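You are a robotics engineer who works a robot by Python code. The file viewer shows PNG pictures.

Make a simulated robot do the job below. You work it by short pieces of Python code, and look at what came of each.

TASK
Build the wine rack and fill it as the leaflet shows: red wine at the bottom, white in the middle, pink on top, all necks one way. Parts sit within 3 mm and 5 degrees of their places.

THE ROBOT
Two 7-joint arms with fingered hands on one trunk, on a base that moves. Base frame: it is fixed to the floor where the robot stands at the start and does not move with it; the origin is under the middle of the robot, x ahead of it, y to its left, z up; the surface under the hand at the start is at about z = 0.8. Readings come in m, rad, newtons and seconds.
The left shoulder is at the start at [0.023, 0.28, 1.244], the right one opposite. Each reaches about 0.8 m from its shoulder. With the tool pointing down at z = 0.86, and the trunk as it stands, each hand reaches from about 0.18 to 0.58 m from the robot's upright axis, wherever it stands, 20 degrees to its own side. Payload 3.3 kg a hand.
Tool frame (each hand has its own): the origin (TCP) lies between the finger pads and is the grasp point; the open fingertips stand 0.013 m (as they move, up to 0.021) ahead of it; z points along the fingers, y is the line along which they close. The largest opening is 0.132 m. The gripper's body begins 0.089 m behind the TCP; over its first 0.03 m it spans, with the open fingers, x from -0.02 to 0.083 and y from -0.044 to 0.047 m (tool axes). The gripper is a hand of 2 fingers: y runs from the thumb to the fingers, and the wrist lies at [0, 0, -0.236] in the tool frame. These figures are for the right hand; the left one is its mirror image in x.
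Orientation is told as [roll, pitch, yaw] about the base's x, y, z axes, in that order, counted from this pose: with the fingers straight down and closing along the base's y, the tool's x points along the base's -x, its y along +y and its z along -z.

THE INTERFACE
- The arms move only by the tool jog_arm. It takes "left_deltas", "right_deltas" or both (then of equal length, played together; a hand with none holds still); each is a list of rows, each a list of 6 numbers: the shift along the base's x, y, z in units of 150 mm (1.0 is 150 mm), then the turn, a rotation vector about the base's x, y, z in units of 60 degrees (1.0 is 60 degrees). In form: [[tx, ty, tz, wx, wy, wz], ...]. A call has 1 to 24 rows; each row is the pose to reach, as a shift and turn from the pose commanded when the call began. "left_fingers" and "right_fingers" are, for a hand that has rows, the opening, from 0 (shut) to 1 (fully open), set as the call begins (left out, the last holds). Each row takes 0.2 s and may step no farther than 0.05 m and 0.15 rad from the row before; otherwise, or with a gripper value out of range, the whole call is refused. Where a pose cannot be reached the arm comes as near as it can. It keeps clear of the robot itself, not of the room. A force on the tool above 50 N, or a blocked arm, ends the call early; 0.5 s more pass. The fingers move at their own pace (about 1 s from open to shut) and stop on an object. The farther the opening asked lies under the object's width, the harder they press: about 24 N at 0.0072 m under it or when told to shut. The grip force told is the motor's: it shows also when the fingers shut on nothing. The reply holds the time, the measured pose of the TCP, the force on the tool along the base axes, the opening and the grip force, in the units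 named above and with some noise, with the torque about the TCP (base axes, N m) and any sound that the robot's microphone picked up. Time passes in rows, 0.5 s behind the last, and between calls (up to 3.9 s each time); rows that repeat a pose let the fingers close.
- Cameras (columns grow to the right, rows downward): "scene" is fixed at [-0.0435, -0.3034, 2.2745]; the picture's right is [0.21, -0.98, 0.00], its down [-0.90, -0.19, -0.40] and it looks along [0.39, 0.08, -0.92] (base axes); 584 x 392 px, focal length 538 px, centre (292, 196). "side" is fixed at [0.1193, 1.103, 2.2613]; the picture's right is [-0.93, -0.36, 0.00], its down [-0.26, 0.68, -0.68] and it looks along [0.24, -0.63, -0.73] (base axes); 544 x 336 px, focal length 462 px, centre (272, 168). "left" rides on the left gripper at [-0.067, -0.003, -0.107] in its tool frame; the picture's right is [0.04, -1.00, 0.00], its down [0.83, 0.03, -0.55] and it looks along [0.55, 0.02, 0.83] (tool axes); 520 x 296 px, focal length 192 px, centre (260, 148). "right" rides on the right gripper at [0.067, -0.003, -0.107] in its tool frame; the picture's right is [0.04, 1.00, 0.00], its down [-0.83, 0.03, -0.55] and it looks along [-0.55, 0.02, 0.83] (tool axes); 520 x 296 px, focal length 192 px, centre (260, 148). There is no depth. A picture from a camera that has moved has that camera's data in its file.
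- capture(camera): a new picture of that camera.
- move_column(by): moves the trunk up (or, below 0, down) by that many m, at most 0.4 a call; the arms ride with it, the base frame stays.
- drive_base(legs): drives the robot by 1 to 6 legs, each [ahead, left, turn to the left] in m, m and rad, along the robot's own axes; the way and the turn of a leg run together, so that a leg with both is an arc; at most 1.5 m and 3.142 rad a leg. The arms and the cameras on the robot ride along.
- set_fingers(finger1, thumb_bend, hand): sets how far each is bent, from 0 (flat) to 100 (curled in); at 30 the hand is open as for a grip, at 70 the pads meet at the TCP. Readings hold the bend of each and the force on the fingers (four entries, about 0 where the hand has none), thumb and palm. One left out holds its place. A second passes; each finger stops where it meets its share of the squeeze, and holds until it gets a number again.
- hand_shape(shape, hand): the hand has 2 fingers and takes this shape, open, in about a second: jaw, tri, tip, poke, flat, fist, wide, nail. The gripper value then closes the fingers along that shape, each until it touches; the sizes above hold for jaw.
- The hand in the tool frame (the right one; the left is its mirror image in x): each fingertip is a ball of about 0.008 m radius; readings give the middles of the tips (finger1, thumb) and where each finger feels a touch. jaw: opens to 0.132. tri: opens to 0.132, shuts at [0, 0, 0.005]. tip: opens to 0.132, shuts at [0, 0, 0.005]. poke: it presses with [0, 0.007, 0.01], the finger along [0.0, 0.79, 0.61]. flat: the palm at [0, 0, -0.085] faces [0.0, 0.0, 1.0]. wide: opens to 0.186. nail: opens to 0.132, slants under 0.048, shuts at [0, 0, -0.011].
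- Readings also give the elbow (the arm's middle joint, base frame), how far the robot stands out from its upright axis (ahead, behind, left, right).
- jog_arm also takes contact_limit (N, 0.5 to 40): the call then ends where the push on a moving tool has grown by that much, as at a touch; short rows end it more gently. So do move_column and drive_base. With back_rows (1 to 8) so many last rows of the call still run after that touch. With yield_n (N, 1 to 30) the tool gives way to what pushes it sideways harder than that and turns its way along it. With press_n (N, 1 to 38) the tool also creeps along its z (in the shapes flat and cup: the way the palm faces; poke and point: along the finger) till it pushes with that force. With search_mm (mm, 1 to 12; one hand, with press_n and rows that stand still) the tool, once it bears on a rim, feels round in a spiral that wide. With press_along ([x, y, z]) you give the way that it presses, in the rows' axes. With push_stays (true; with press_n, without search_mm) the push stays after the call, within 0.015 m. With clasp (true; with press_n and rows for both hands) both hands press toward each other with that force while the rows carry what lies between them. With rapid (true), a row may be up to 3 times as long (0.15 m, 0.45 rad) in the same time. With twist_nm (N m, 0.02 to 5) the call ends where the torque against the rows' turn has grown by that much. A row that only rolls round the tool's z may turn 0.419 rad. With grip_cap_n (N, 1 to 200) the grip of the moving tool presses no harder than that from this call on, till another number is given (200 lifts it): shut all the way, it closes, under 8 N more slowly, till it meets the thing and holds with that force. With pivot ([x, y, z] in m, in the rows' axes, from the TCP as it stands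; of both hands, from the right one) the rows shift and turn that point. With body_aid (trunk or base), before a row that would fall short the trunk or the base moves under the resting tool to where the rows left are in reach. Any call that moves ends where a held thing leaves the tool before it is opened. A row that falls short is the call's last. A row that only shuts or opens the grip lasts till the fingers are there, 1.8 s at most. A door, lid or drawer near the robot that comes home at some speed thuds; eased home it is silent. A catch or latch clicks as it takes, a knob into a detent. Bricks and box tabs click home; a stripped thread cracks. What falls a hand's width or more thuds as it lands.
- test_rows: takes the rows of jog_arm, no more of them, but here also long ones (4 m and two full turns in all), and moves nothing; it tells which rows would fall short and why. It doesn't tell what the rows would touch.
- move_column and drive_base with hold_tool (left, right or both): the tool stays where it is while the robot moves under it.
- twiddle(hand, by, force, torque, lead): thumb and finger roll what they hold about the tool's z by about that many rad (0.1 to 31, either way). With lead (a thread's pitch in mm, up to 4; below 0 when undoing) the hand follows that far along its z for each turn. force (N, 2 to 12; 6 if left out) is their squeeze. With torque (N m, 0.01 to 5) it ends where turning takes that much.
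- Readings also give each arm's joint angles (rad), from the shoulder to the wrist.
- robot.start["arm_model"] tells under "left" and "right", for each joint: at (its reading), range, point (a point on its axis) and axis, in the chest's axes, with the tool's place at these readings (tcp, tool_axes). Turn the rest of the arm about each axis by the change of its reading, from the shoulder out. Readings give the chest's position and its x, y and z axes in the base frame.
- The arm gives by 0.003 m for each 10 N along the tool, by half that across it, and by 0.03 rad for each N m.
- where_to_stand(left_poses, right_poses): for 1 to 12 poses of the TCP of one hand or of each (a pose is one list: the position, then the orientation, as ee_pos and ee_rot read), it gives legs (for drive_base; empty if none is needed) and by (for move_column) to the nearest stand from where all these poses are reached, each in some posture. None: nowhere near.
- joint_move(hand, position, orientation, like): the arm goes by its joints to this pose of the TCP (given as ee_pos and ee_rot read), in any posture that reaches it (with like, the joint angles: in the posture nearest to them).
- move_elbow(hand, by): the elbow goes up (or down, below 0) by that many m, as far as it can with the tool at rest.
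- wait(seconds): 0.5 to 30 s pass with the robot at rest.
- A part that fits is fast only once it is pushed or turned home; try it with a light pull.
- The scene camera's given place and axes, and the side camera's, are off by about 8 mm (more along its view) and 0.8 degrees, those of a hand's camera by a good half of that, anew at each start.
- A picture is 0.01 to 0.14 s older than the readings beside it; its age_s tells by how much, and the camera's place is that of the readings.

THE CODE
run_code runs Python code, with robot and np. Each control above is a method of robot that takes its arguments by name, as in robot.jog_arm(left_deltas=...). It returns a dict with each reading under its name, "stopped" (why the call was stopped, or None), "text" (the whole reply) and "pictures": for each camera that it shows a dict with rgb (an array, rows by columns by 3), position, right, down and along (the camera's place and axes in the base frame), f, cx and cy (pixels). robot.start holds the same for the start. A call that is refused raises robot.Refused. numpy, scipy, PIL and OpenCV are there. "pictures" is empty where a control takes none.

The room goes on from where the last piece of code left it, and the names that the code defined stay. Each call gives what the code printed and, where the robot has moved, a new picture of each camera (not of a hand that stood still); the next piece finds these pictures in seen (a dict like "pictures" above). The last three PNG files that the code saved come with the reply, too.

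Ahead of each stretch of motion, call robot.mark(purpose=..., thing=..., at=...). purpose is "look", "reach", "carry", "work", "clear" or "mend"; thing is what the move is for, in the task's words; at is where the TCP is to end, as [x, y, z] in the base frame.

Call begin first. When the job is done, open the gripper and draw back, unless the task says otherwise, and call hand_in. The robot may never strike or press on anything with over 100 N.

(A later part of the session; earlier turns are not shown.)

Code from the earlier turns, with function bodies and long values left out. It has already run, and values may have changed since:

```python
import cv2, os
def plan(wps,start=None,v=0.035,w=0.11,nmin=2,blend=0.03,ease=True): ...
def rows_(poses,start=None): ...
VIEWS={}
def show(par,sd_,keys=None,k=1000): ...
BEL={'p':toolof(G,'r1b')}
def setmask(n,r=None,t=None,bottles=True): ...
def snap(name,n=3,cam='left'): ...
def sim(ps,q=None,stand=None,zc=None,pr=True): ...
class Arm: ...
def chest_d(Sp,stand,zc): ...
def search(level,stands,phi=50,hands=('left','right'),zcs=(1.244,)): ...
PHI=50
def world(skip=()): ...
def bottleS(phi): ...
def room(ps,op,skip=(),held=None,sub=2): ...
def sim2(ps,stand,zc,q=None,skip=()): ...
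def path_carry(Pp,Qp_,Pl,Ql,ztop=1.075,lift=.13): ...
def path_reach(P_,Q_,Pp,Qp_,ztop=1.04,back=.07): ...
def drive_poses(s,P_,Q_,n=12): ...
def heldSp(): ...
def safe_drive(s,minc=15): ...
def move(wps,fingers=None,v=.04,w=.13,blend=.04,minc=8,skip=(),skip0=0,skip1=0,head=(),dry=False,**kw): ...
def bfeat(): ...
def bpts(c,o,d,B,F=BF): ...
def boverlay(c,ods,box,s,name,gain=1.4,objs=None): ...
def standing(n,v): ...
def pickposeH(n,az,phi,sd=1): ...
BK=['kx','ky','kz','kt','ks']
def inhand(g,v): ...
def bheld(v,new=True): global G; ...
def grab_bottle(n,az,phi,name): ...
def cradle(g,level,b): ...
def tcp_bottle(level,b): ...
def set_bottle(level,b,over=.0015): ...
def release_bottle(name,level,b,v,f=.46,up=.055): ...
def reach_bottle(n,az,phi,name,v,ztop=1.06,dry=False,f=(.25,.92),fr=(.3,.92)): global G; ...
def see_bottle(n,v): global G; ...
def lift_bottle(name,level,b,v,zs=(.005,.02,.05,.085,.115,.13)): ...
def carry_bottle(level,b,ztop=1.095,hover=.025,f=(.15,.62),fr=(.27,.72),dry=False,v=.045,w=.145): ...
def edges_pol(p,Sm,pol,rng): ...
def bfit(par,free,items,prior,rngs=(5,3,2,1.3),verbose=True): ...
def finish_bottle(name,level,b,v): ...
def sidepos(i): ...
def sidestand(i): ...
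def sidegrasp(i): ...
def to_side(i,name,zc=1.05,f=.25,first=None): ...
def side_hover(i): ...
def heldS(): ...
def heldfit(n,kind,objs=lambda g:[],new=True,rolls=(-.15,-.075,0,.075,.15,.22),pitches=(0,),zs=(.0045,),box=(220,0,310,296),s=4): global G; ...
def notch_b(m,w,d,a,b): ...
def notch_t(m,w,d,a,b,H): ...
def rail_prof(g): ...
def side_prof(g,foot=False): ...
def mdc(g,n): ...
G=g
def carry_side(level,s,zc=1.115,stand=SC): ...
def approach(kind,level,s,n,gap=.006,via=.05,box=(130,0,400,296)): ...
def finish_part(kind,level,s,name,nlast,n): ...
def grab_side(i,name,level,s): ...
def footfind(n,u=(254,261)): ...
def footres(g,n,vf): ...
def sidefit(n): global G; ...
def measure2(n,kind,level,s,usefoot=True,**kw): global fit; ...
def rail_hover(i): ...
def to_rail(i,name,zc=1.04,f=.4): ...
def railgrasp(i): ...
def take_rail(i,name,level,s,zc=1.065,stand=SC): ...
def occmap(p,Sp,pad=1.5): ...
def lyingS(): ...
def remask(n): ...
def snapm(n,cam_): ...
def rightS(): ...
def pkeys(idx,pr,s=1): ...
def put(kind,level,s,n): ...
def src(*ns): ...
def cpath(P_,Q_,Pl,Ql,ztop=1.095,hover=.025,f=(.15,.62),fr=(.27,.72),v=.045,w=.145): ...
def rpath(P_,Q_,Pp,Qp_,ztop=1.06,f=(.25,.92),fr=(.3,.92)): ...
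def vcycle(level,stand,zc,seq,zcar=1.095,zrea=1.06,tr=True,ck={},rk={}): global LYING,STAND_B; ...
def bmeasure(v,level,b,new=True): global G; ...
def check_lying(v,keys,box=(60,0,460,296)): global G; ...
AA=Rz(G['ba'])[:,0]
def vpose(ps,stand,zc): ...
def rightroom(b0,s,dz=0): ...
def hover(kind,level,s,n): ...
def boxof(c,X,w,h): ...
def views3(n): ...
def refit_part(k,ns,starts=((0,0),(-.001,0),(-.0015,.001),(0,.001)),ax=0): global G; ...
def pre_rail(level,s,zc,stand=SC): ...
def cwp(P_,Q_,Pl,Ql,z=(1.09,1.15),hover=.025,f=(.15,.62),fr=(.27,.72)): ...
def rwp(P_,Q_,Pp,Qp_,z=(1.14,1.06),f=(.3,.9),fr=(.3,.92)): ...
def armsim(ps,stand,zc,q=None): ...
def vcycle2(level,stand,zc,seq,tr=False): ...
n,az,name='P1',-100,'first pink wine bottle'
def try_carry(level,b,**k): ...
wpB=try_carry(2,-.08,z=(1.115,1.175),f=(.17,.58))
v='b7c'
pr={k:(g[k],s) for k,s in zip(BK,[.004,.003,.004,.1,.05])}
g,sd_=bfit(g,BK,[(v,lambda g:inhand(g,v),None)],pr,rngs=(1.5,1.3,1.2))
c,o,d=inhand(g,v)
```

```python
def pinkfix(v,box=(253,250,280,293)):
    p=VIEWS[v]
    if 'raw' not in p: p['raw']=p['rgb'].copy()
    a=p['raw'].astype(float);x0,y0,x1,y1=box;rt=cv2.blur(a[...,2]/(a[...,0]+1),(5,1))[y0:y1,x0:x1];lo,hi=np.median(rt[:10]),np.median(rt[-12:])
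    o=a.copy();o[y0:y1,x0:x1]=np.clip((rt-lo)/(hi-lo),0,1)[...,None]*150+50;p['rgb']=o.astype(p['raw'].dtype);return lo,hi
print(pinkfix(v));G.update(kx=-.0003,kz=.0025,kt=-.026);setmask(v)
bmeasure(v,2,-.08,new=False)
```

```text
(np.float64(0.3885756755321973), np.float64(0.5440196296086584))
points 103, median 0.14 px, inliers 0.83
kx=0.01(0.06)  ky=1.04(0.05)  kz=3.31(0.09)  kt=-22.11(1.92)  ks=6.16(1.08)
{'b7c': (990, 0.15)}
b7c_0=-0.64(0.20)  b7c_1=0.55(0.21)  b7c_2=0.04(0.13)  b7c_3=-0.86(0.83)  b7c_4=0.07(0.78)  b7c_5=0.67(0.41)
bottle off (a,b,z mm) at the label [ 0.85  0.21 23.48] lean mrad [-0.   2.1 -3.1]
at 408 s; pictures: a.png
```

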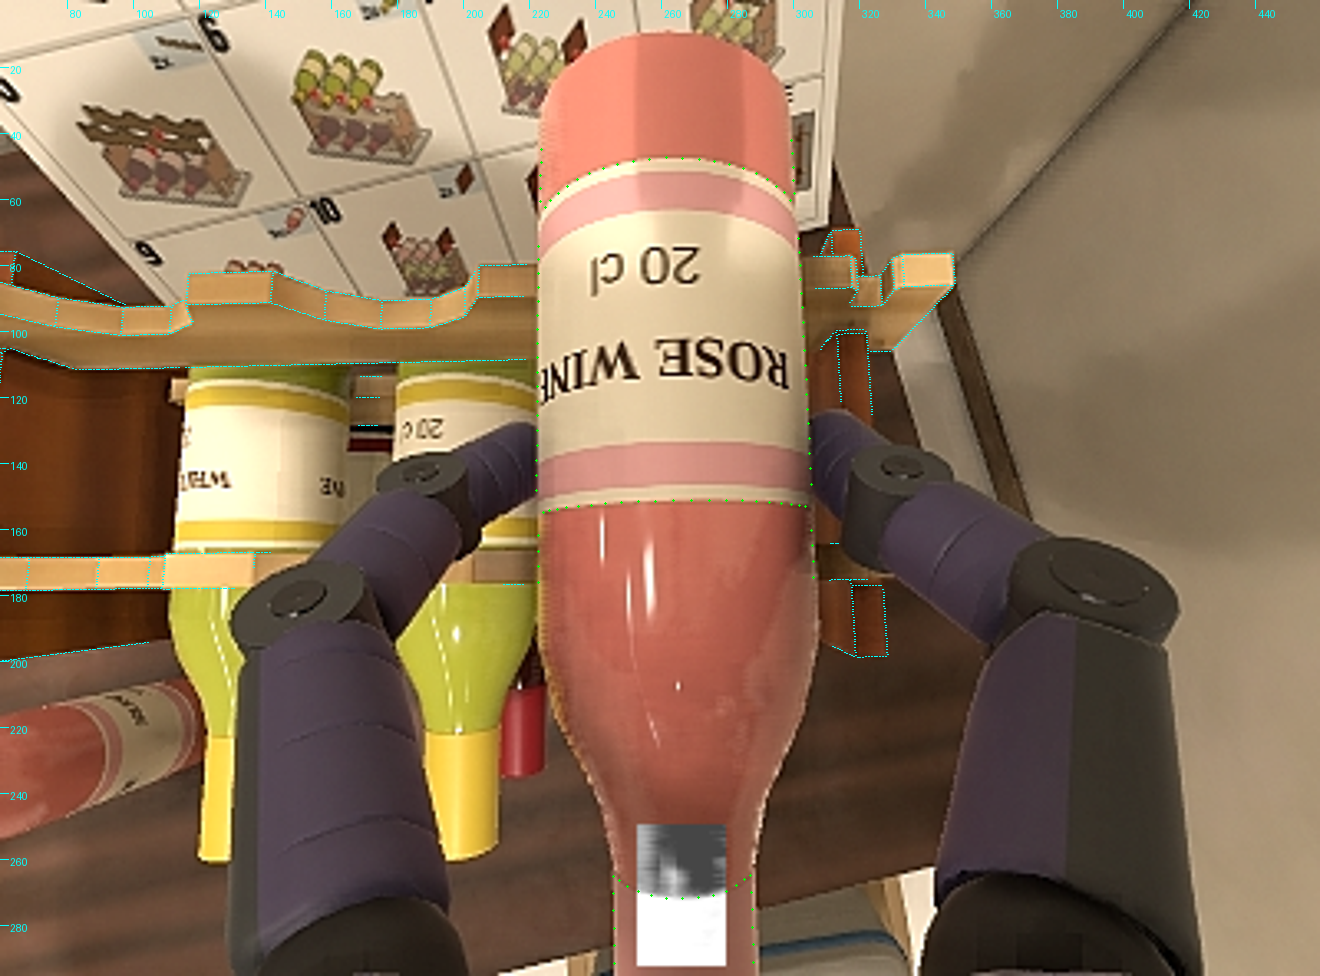

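```python
bmeasure0=bmeasure
def bmeasure(v,level,b,new=True):
    if new: snap(v)
    if level==2: pinkfix(v)
    setmask(v);bmeasure0(v,level,b,new=False)
BEL['p']=(BEL['p'][0]-AA*.0005,BEL['p'][1])
finish_bottle(name,2,-.08,'b7')
def try_reach(n,az,**k):
    Pp,Qp_=pickposeH(n,az,PHI);wp=rwp(*BEL['p'],Pp,Qp_,**k);print(k);ps=move(wp,fingers=.57,v=.044,w=.145,dry=True);o=sim(ps,pr=False);print('  j2 max %.2f margin %.2f'%(o[:,1].max(),o[:,8].min()));return wp
wp=try_reach('P2',-95,z=(1.145,1.06),f=(.4,.9))
```

```text
t 409.6  pos [ 0.4369 -0.5379  1.0605] rot [ -0.1 -41.5 -27.7] F [0.1, -0.3, -1.5] T [0.01, 0.01, -0.02] w 0.0484 ff 22.6 22.6 q [ 1.92 -0.24 -2.05  1.72 -1.16 -0.46 -1.29]
points 103, median 0.19 px, inliers 0.83
kx=-0.08(0.06)  ky=1.00(0.05)  kz=3.22(0.10)  kt=-19.84(2.04)  ks=4.64(1.28)
{'b7d': (1081, 0.15)}
b7d_0=0.06(0.17)  b7d_1=0.89(0.15)  b7d_2=1.89(0.11)  b7d_3=1.64(0.71)  b7d_4=-0.11(0.66)  b7d_5=0.14(0.31)
bottle off (a,b,z mm) at the label [-0.03 -0.13 -0.61] lean mrad [ 0.   1.2 -5.9]
t 411.9  pos [ 0.4249 -0.5293  1.1133] rot [ -0.1 -41.5 -27.7] F [-0.1, -0.8, 0.4] T [0.02, 0.0, 0.01] w 0.0594 ff 0.0 0.0 q [ 2.05 -0.21 -1.93  1.82 -1.25 -0.35 -1.23]
{'b7e': (974, 0.17)}
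points 143, median 0.19 px, inliers 0.93
2 -0.08 ya=-0.15(0.06)  yb=-0.06(0.07)  yz=-0.02(0.18)  yt=-0.79(2.32)  ys=-0.49(0.95)
{'z': (1.145, 1.06), 'f': (0.4, 0.9)}
rows 20 room [28 27 36 57 78 83 85 85 75 68 60 56 58 67 62 51 35 38 38 35]
every row is in reach
left fingertips at the last pose, as now bent (base frame): [[0.458, -0.153, 0.92], [0.534, -0.159, 0.921]]
  j2 max 1.33 margin 0.26
at 412 s; pictures: scene, left, side, a.png, b.png
```

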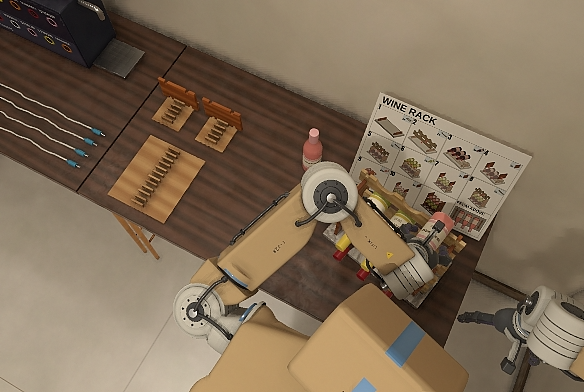

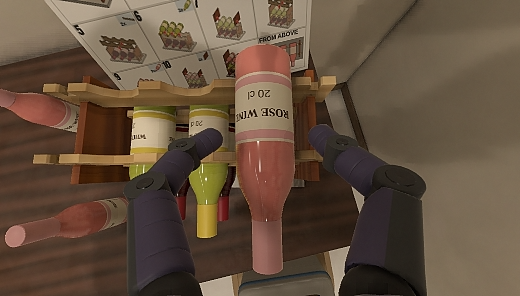

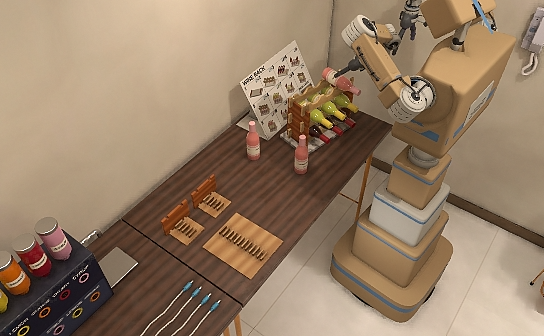

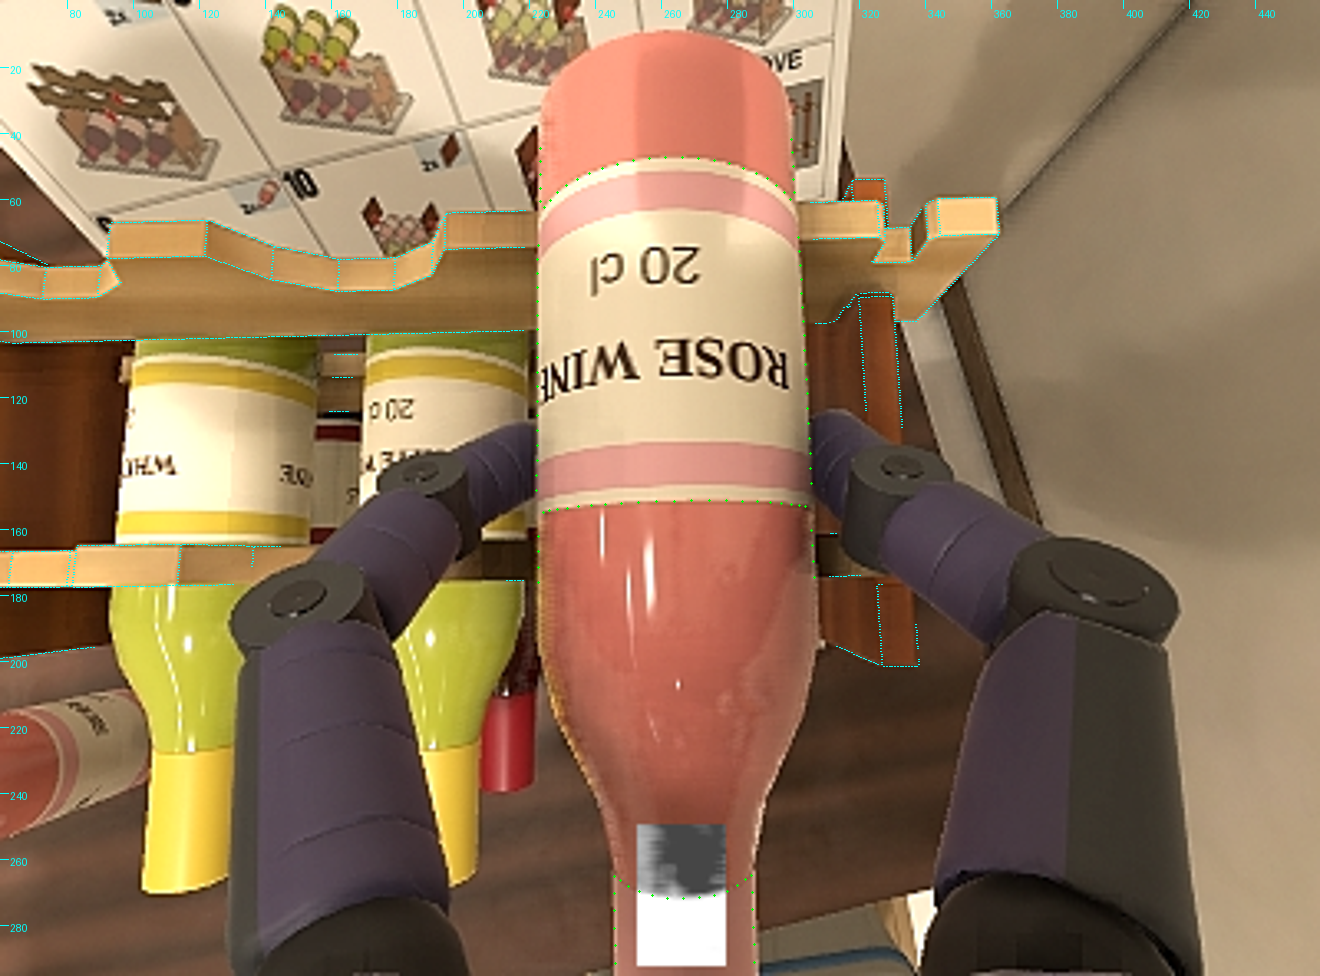

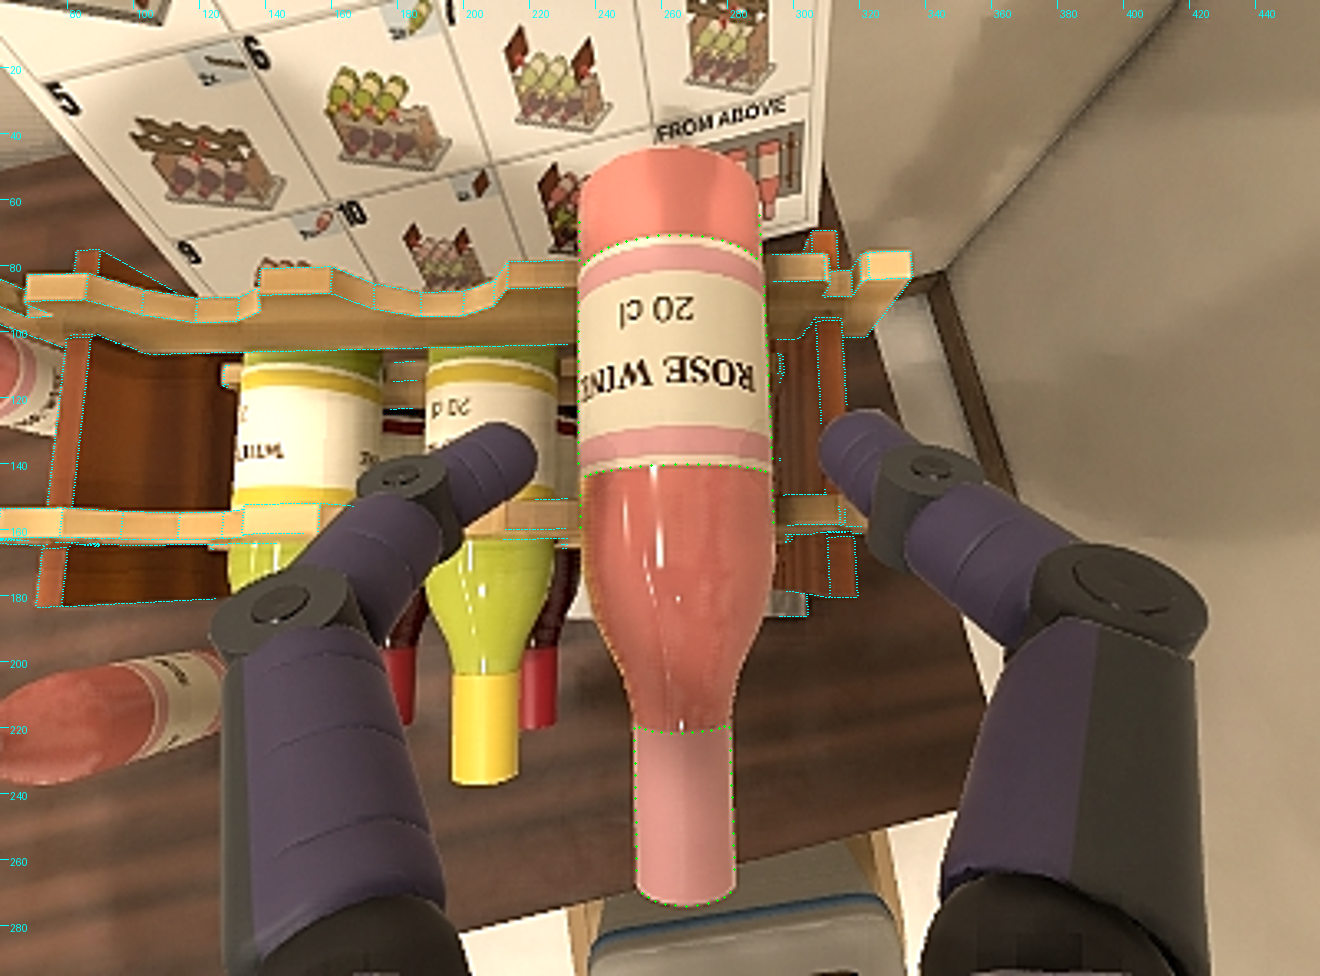

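```python
n,az,name='P2',-95,'second pink wine bottle'
robot.mark(purpose='reach',thing=name,at=pickposeH(n,az,PHI)[0].tolist())
r=move(wp,fingers=.57,v=.044,w=.145);see_bottle(n,'b8a')
```

```text
rows 20 room [28 27 36 57 78 83 85 85 75 68 60 56 58 67 62 51 35 38 38 35]
t 417.1  pos [ 0.4972 -0.1528  0.9228] rot [ 0.3 49.7 85.2] F [0.5, 0.2, 0.2] T [-0.03, 0.0, 0.01] w 0.0744 ff 0.1 0.0 q [ 1.21  1.18 -1.94  1.29 -0.39  0.82 -0.94]
points 141, median 0.17 px, inliers 0.90
b8a_0=0.33(0.84)  b8a_1=0.65(0.30)  b8a_2=-0.20(0.83)  b8a_3=-1.33(1.55)  b8a_4=0.44(1.95)  b8a_5=1.55(0.90)  P2x=492.08(0.87)  P2y=-208.65(0.84)
moved [-0.4 -0.9]
at 417 s; pictures: scene, left, side, a.png
```

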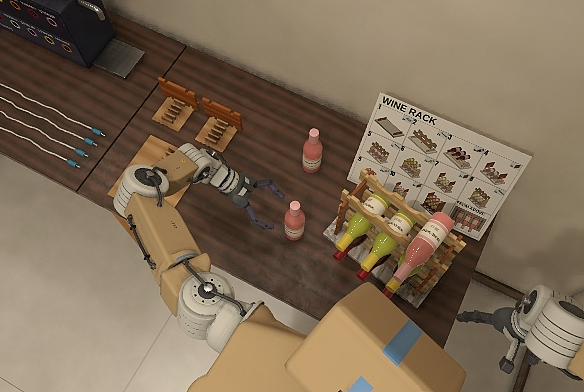

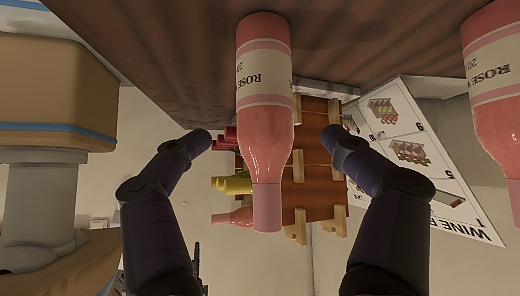

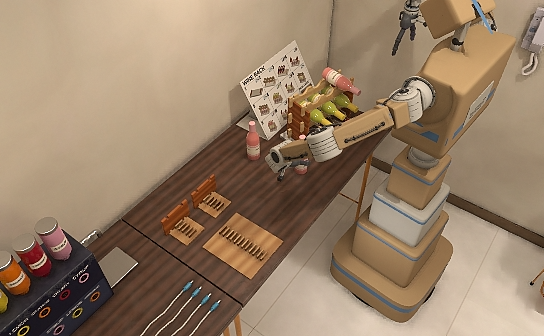

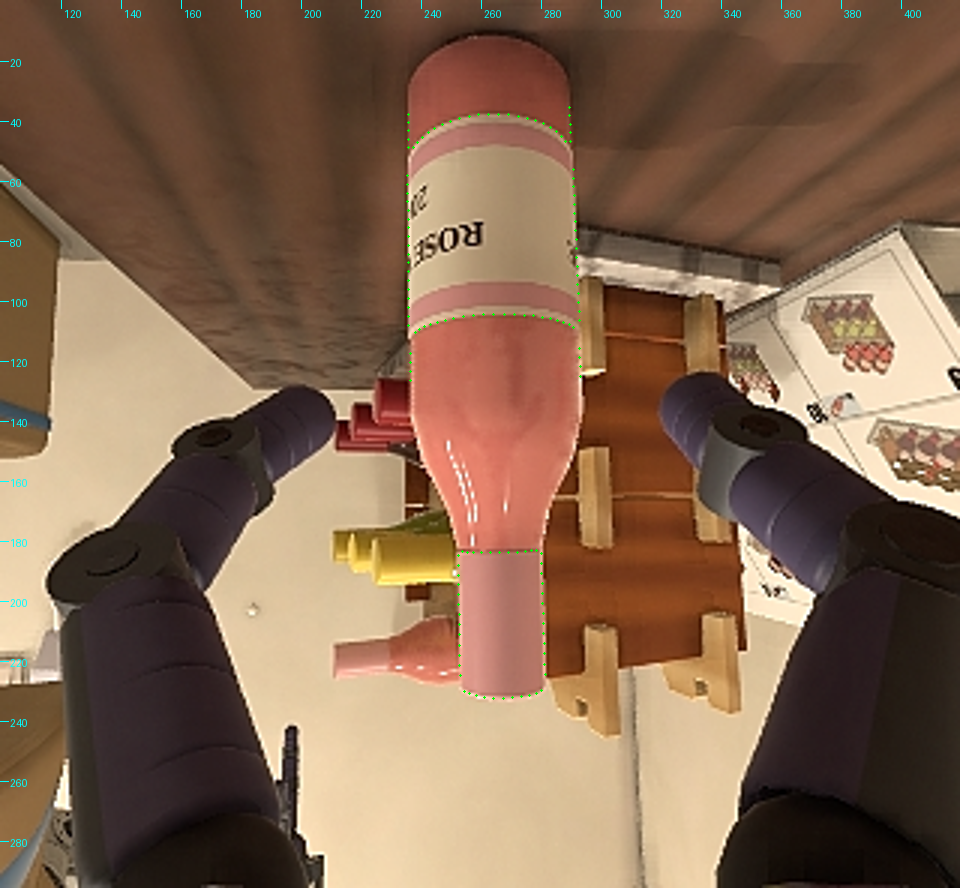

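```python
grab_bottle(n,az,PHI,name);lift_bottle(name,2,0,'b8b',zs=(.005,.02,.055,.095,.13,.15))
wpA=try_carry(2,0,z=(1.135,1.175),f=(.15,.6))
wpB=try_carry(2,0,z=(1.15,1.18),f=(.12,.6))
```

```text
rows 5 room [104  91  79  70  65]
t 418.5  pos [ 0.4917 -0.2065  0.8777] rot [ 0.5 49.7 85.2] F [0.2, 0.0, 0.7] T [0.02, 0.02, -0.01] w 0.0744 ff 0.0 0.0 q [ 1.06  1.04 -1.88  1.24 -0.27  0.72 -0.88]
t 420.2  pos [ 0.4918 -0.2065  0.8773] rot [ 0.3 49.8 85. ] F [1.4, -0.5, 0.1] T [-0.01, -0.07, -0.03] w 0.0488 ff 21.7 23.6 q [ 1.06  1.04 -1.88  1.24 -0.27  0.72 -0.88]
[[0.0001, 0.0268, 0.0045], [-0.0002, -0.0264, 0.0046]] [[0.0006, 0.0324, 0.0052], [0.0002, -0.0329, 0.0039]]
t 421.9  pos [ 0.4911 -0.2065  1.0292] rot [ 0.3 49.7 85.1] F [-0.2, 0.7, -4.2] T [0.01, -0.01, 0.0] w 0.0484 ff 23.0 23.0 q [ 1.54  1.31 -1.88  1.66 -0.65  0.64 -0.77]
points 107, median 0.16 px, inliers 0.93
kx=0.01(0.06)  ky=-0.06(0.05)  kz=3.05(0.08)  kt=-21.79(1.73)  ks=4.55(0.84)
{'z': (1.135, 1.175), 'f': (0.15, 0.6)}
rows 19 room [78 71 66 58 53 45 38 35 35 41 50 60 68 73 62 56 44 24 11]
every row is in reach
left fingertips at the last pose, as now bent (base frame): [[0.494, -0.439, 1.082], [0.464, -0.495, 1.083]]
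  j2 max 1.30 margin 0.29
{'z': (1.15, 1.18), 'f': (0.12, 0.6)}
rows 19 room [79 74 70 66 64 58 50 46 46 50 58 67 73 76 64 57 45 24 11]
every row is in reach
left fingertips at the last pose, as now bent (base frame): [[0.494, -0.439, 1.082], [0.464, -0.495, 1.083]]
  j2 max 1.30 margin 0.28
at 422 s; pictures: scene, left, side
```

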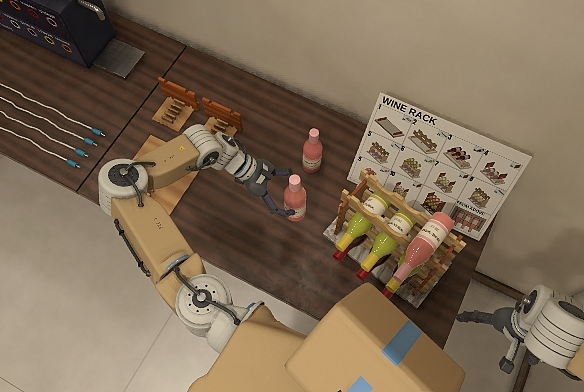

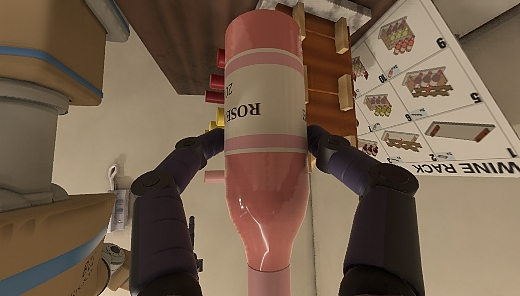

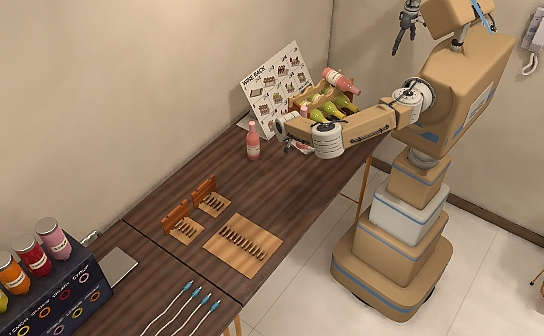

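```python
r=move(wpB,v=.045,w=.145,skip1=1);bmeasure('b8c',2,0)
```

```text
rows 19 room [79 74 70 66 64 58 50 46 46 50 58 67 73 76 64 57 45 24 11]
t 426.8  pos [ 0.4753 -0.4655  1.0852] rot [  0.1 -41.4 -28. ] F [0.0, -0.5, -3.9] T [0.02, 0.0, 0.0] w 0.0484 ff 23.3 23.5 q [ 1.95  0.07 -2.    1.97 -1.19 -0.52 -1.38]
points 105, median 0.22 px, inliers 0.86
kx=0.27(0.06)  ky=0.28(0.05)  kz=3.74(0.10)  kt=-19.33(2.02)  ks=6.99(1.11)
{'b8c': (632, 0.14)}
b8c_0=-0.28(0.30)  b8c_1=0.19(0.28)  b8c_2=0.93(0.11)  b8c_3=-1.89(1.21)  b8c_4=-0.43(1.00)  b8c_5=0.90(0.68)
bottle off (a,b,z mm) at the label [-0.96  0.65 24.24] lean mrad [-0.   7.  -2.2]
at 427 s; pictures: scene, left, side, a.png
```

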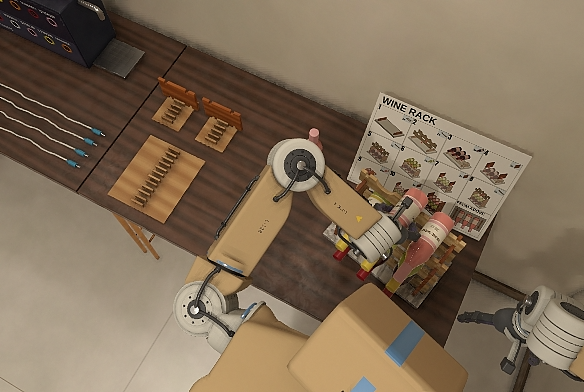

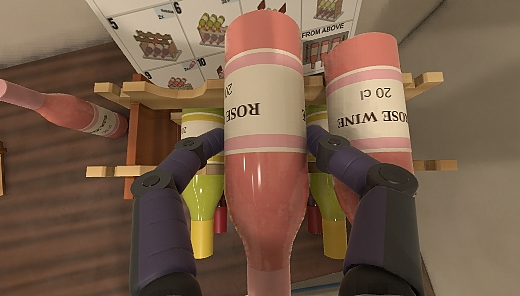

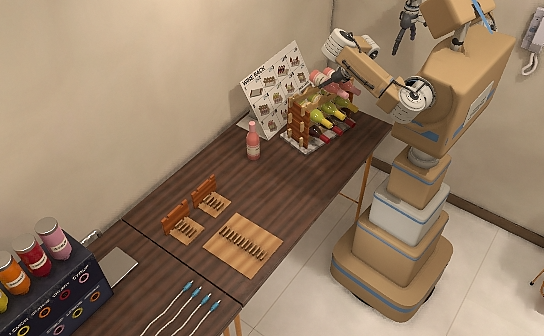

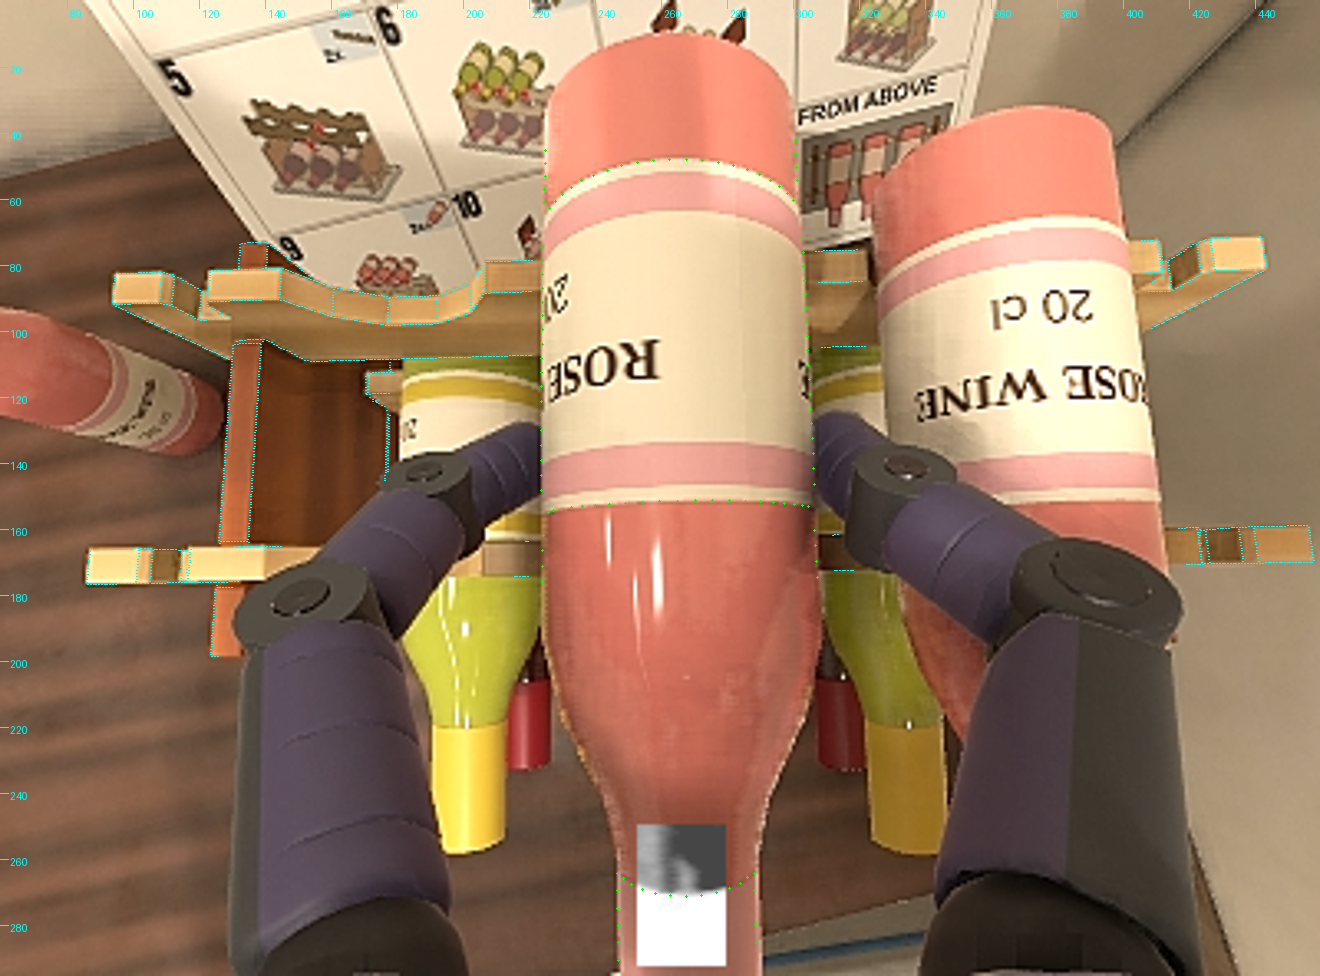

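```python
finish_bottle(name,2,0,'b8')
wp=try_reach('P3',-46,z=(1.145,1.07),f=(.3,.9),fr=(.25,.85))
```

```text
t 428.8  pos [ 0.4769 -0.4665  1.061 ] rot [  0.1 -41.5 -27.6] F [-0.2, 0.4, 0.1] T [-0.03, -0.01, 0.0] w 0.0484 ff 23.9 23.2 q [ 1.89  0.04 -2.04  1.93 -1.17 -0.57 -1.39]
points 106, median 0.19 px, inliers 0.81
kx=0.16(0.06)  ky=0.28(0.05)  kz=3.51(0.10)  kt=-18.66(2.04)  ks=7.55(1.10)
{'b8d': (824, 0.15)}
b8d_0=-0.33(0.21)  b8d_1=0.23(0.23)  b8d_2=0.93(0.09)  b8d_3=-2.54(1.03)  b8d_4=-1.73(0.81)  b8d_5=0.96(0.63)
bottle off (a,b,z mm) at the label [ 0.34 -0.17 -0.22] lean mrad [ 0.  -4.8 -2.3]
t 431.1  pos [ 0.4635 -0.4608  1.1131] rot [  0.1 -41.5 -27.6] F [1.1, 0.1, -0.2] T [0.0, 0.03, -0.02] w 0.0587 ff 0.1 0.0 q [ 2.04  0.06 -1.95  2.04 -1.25 -0.44 -1.29]
{'b8e': (631, 0.16)}
points 144, median 0.15 px, inliers 0.90
2 0 ya=0.26(0.06)  yb=-0.05(0.07)  yz=-0.08(0.17)  yt=2.76(2.30)  ys=-6.91(0.90)
{'z': (1.145, 1.07), 'f': (0.3, 0.9), 'fr': (0.25, 0.85)}
rows 23 room [30 31 36 48 58 57 50 43 40 39 42 48 55 64 74 85 89 75 50 35 39 38 35]
every row is in reach
left fingertips at the last pose, as now bent (base frame): [[0.652, -0.202, 0.92], [0.705, -0.149, 0.921]]
  j2 max 1.18 margin 0.27
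at 431 s; pictures: scene, left, side, a.png, b.png
```

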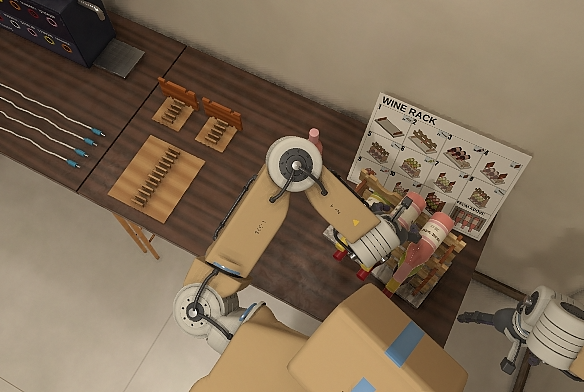

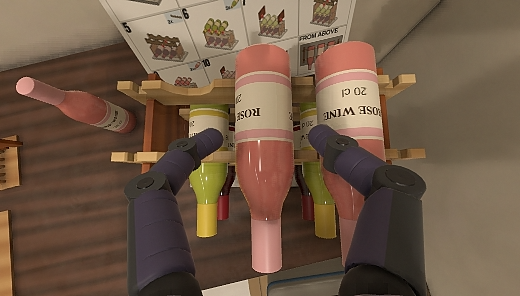

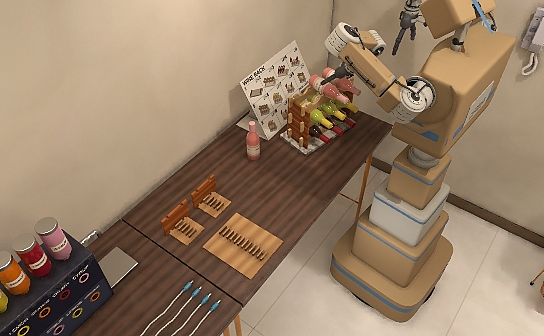

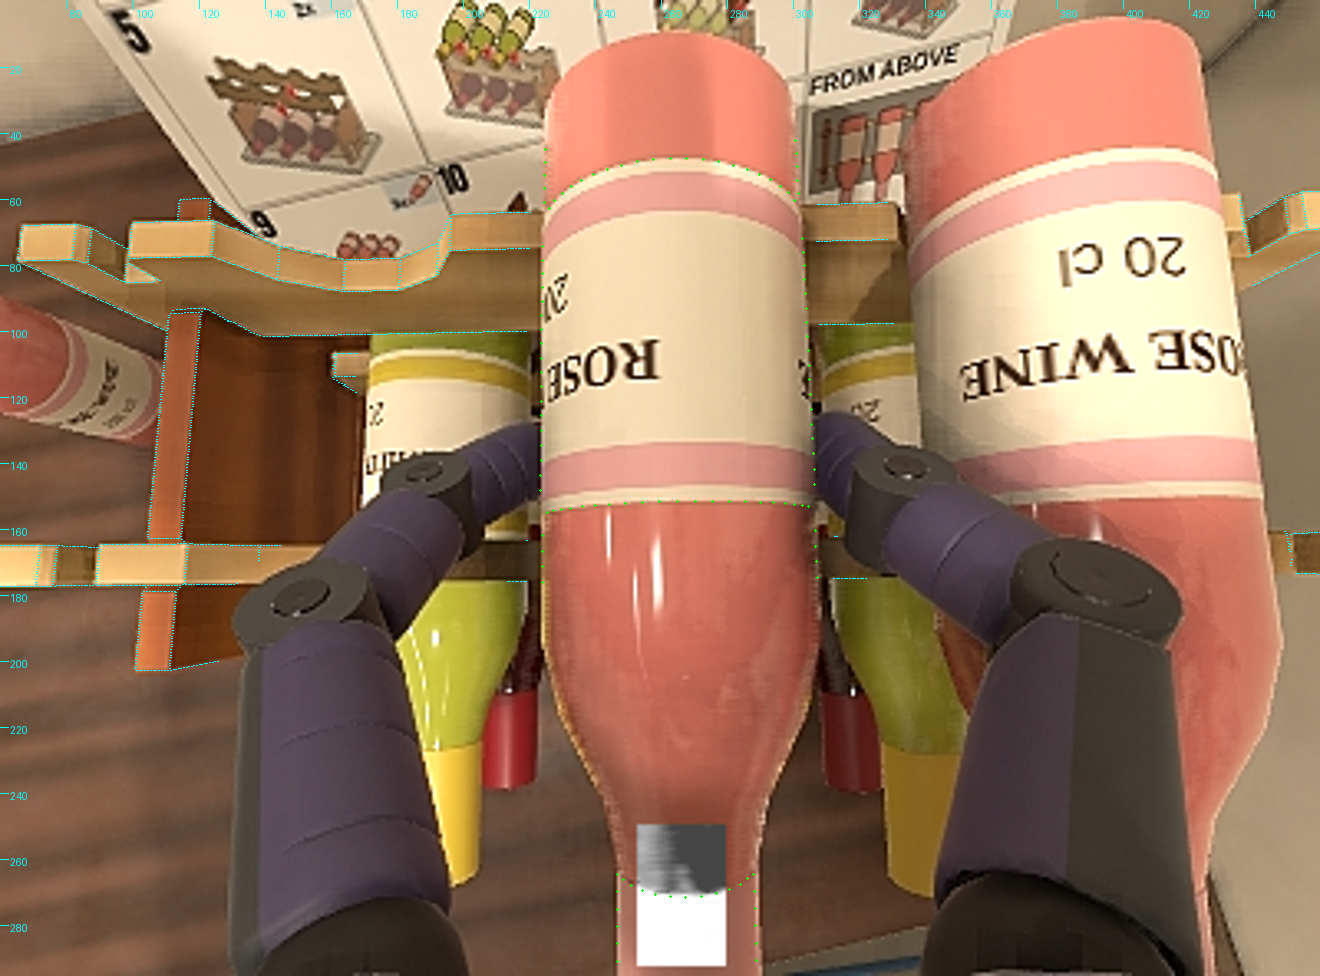

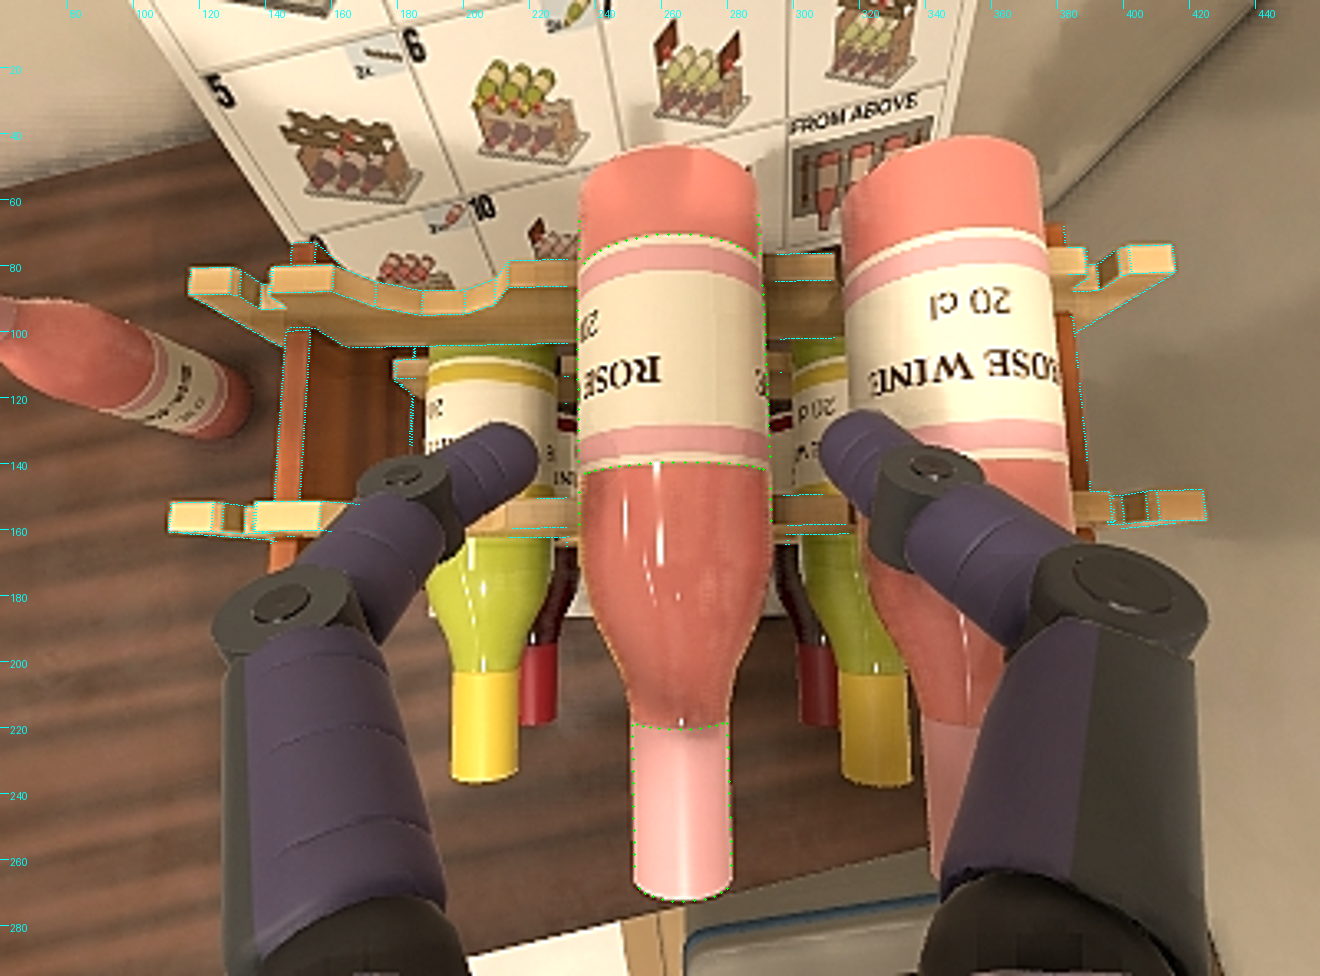

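```python
n,az,name='P3',-46,'third pink wine bottle'
Pp,Qp_=pickposeH(n,az,PHI);print(robot.test_rows(left_deltas=rows_(plan(wp,start=BEL['p'],v=.044,w=.145,blend=.04)+[(Pp,Qp_)],BEL['p']))['text'][:80])
robot.mark(purpose='reach',thing=name,at=Pp.tolist())
r=move(wp,fingers=.57,v=.044,w=.145);see_bottle(n,'b9a')
```

```text
every row is in reach
left fingertips at the last pose, as now bent (base frame)
rows 23 room [30 31 36 48 58 57 50 43 40 39 42 48 55 64 74 85 89 75 50 35 39 38 35]
t 436.8  pos [ 0.6772 -0.1735  0.9244] rot [  0.2  49.8 134.2] F [0.6, 0.6, 1.2] T [0.01, 0.04, 0.0] w 0.0739 ff 0.1 0.0 q [ 1.14  1.03 -1.82  1.22 -0.05  0.18 -0.16]
points 143, median 0.16 px, inliers 0.87
b9a_0=0.12(0.84)  b9a_1=0.95(0.31)  b9a_2=0.00(0.83)  b9a_3=-1.48(1.54)  b9a_4=0.03(1.95)  b9a_5=-0.68(0.83)  P3x=714.74(0.86)  P3y=-214.32(0.85)
moved [ 0.5 -0.5]
at 437 s; pictures: scene, left, side, a.png
```

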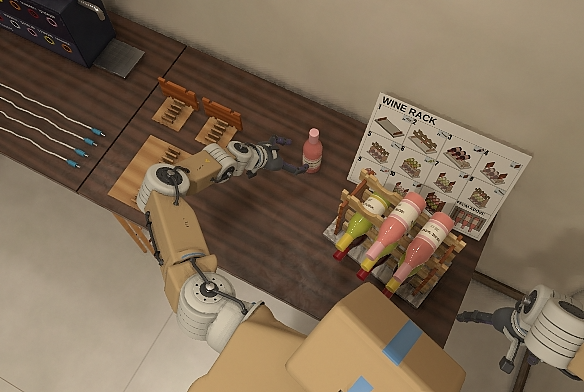

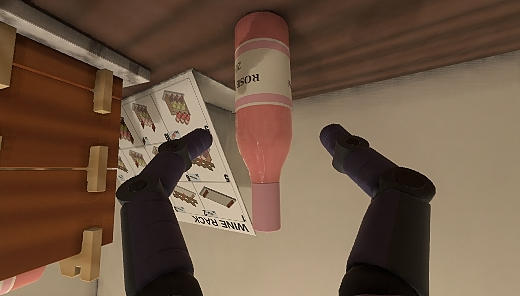

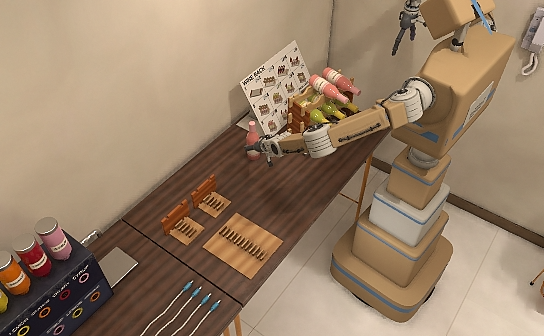

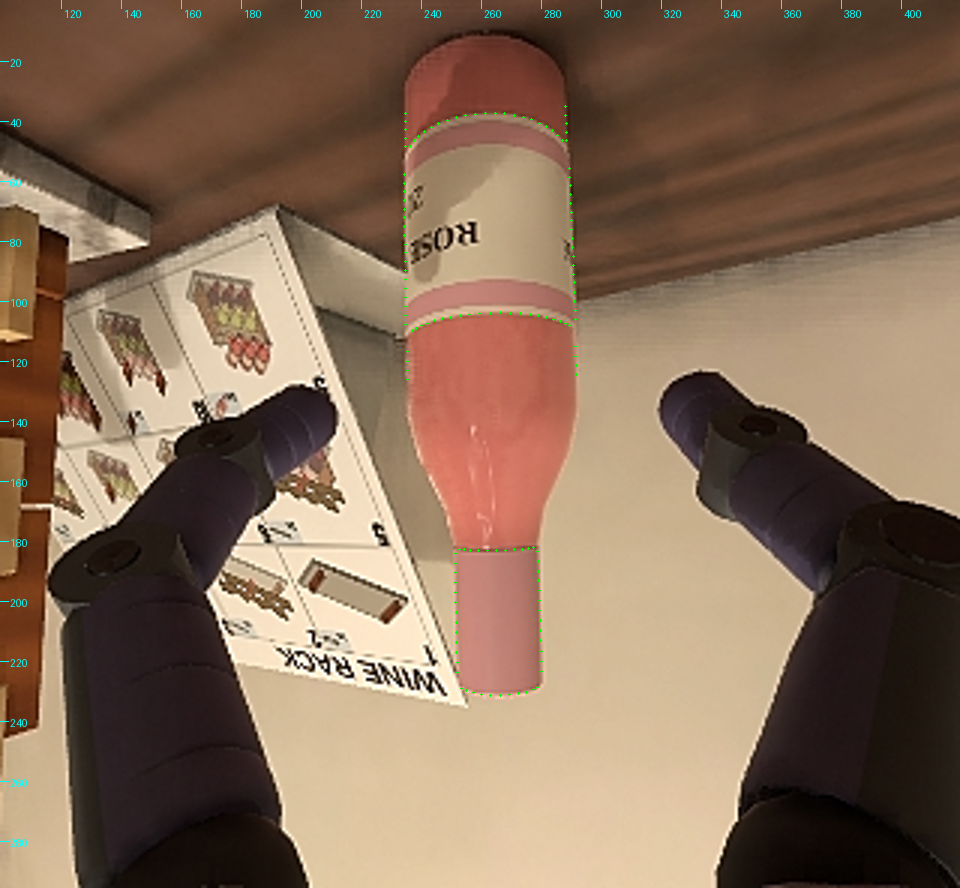

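```python
grab_bottle(n,az,PHI,name);lift_bottle(name,2,.08,'b9b')
wpA=try_carry(2,.08,z=(1.11,1.16),f=(.2,.65))
```

```text
rows 6 room [106  96  86  76  69  65]
t 438.4  pos [ 0.7129 -0.2132  0.8776] rot [  0.3  49.8 134.2] F [-0.2, 0.5, 0.0] T [0.04, -0.03, 0.0] w 0.0739 ff 0.0 0.0 q [ 1.04  0.72 -1.78  0.75 -0.02  0.33 -0.13]
t 440.4  pos [ 0.7134 -0.2127  0.8774] rot [  0.2  49.8 134.2] F [1.5, 0.3, 0.1] T [0.02, 0.02, -0.03] w 0.0486 ff 21.8 22.7 q [ 1.04  0.72 -1.78  0.75 -0.02  0.33 -0.13]
[[0.0001, 0.0288, 0.0047], [0.0, -0.0268, 0.0044]] [[0.0001, 0.0318, 0.0048], [0.0002, -0.0321, 0.0042]]
t 442.2  pos [ 0.7113 -0.2115  1.0078] rot [  0.   49.8 133.8] F [-0.5, 0.5, -4.4] T [0.04, -0.01, -0.02] w 0.0486 ff 22.5 22.6 q [ 1.38  1.   -1.8   1.26 -0.3   0.14 -0.1 ]
points 105, median 0.14 px, inliers 0.94
kx=0.00(0.06)  ky=0.50(0.04)  kz=2.75(0.08)  kt=-21.19(1.79)  ks=1.14(0.89)
{'z': (1.11, 1.16), 'f': (0.2, 0.65)}
rows 23 room [109 113 117 113 110 106 100  92  85  80  75  72  70  69  69  67  62  59  57  54  45  23  11]
every row is in reach
left fingertips at the last pose, as now bent (base frame): [[0.533, -0.369, 1.081], [0.502, -0.426, 1.082]]
  j2 max 1.03 margin 0.29
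at 442 s; pictures: scene, left, side
```

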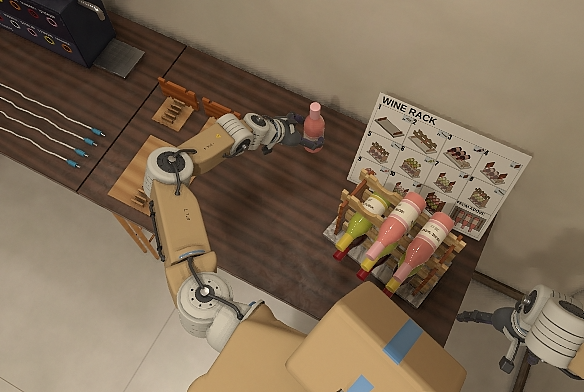

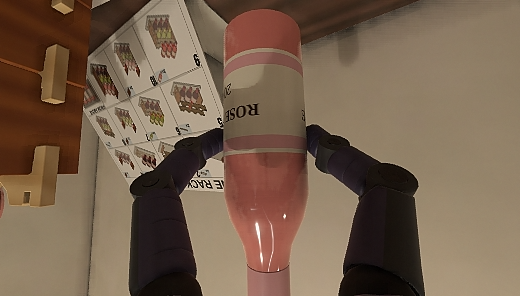

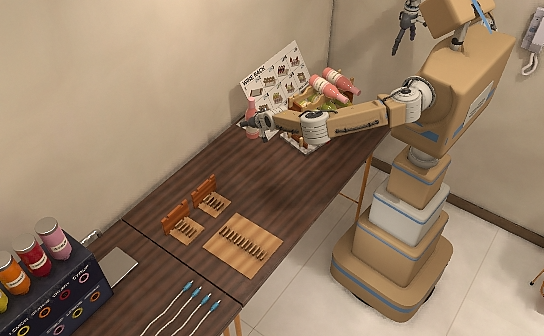

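```python
r=move(wpA,v=.045,w=.145,skip1=1);bmeasure('b9c',2,.08)
```

```text
rows 23 room [109 113 117 113 110 106 100  92  85  80  75  72  70  69  69  67  62  59  57  54  45  23  11]
t 447.9  pos [ 0.5168 -0.3962  1.086 ] rot [ -0.2 -41.3 -28.1] F [-0.5, 0.6, -3.9] T [0.03, 0.01, 0.0] w 0.0485 ff 22.9 23.0 q [ 2.03  0.32 -2.17  2.1  -0.97 -0.56 -1.59]
points 104, median 0.17 px, inliers 0.85
kx=0.38(0.06)  ky=1.03(0.05)  kz=3.51(0.10)  kt=-14.86(2.08)  ks=6.96(1.09)
{'b9c': (203, 0.17)}
b9c_0=1.30(0.37)  b9c_1=0.59(0.38)  b9c_2=-0.35(0.31)  b9c_3=-0.27(1.79)  b9c_4=0.27(1.82)  b9c_5=-1.30(0.78)
bottle off (a,b,z mm) at the label [ 0.73  1.34 23.53] lean mrad [-0.   7.9 -5.4]
at 448 s; pictures: scene, left, side, a.png
```

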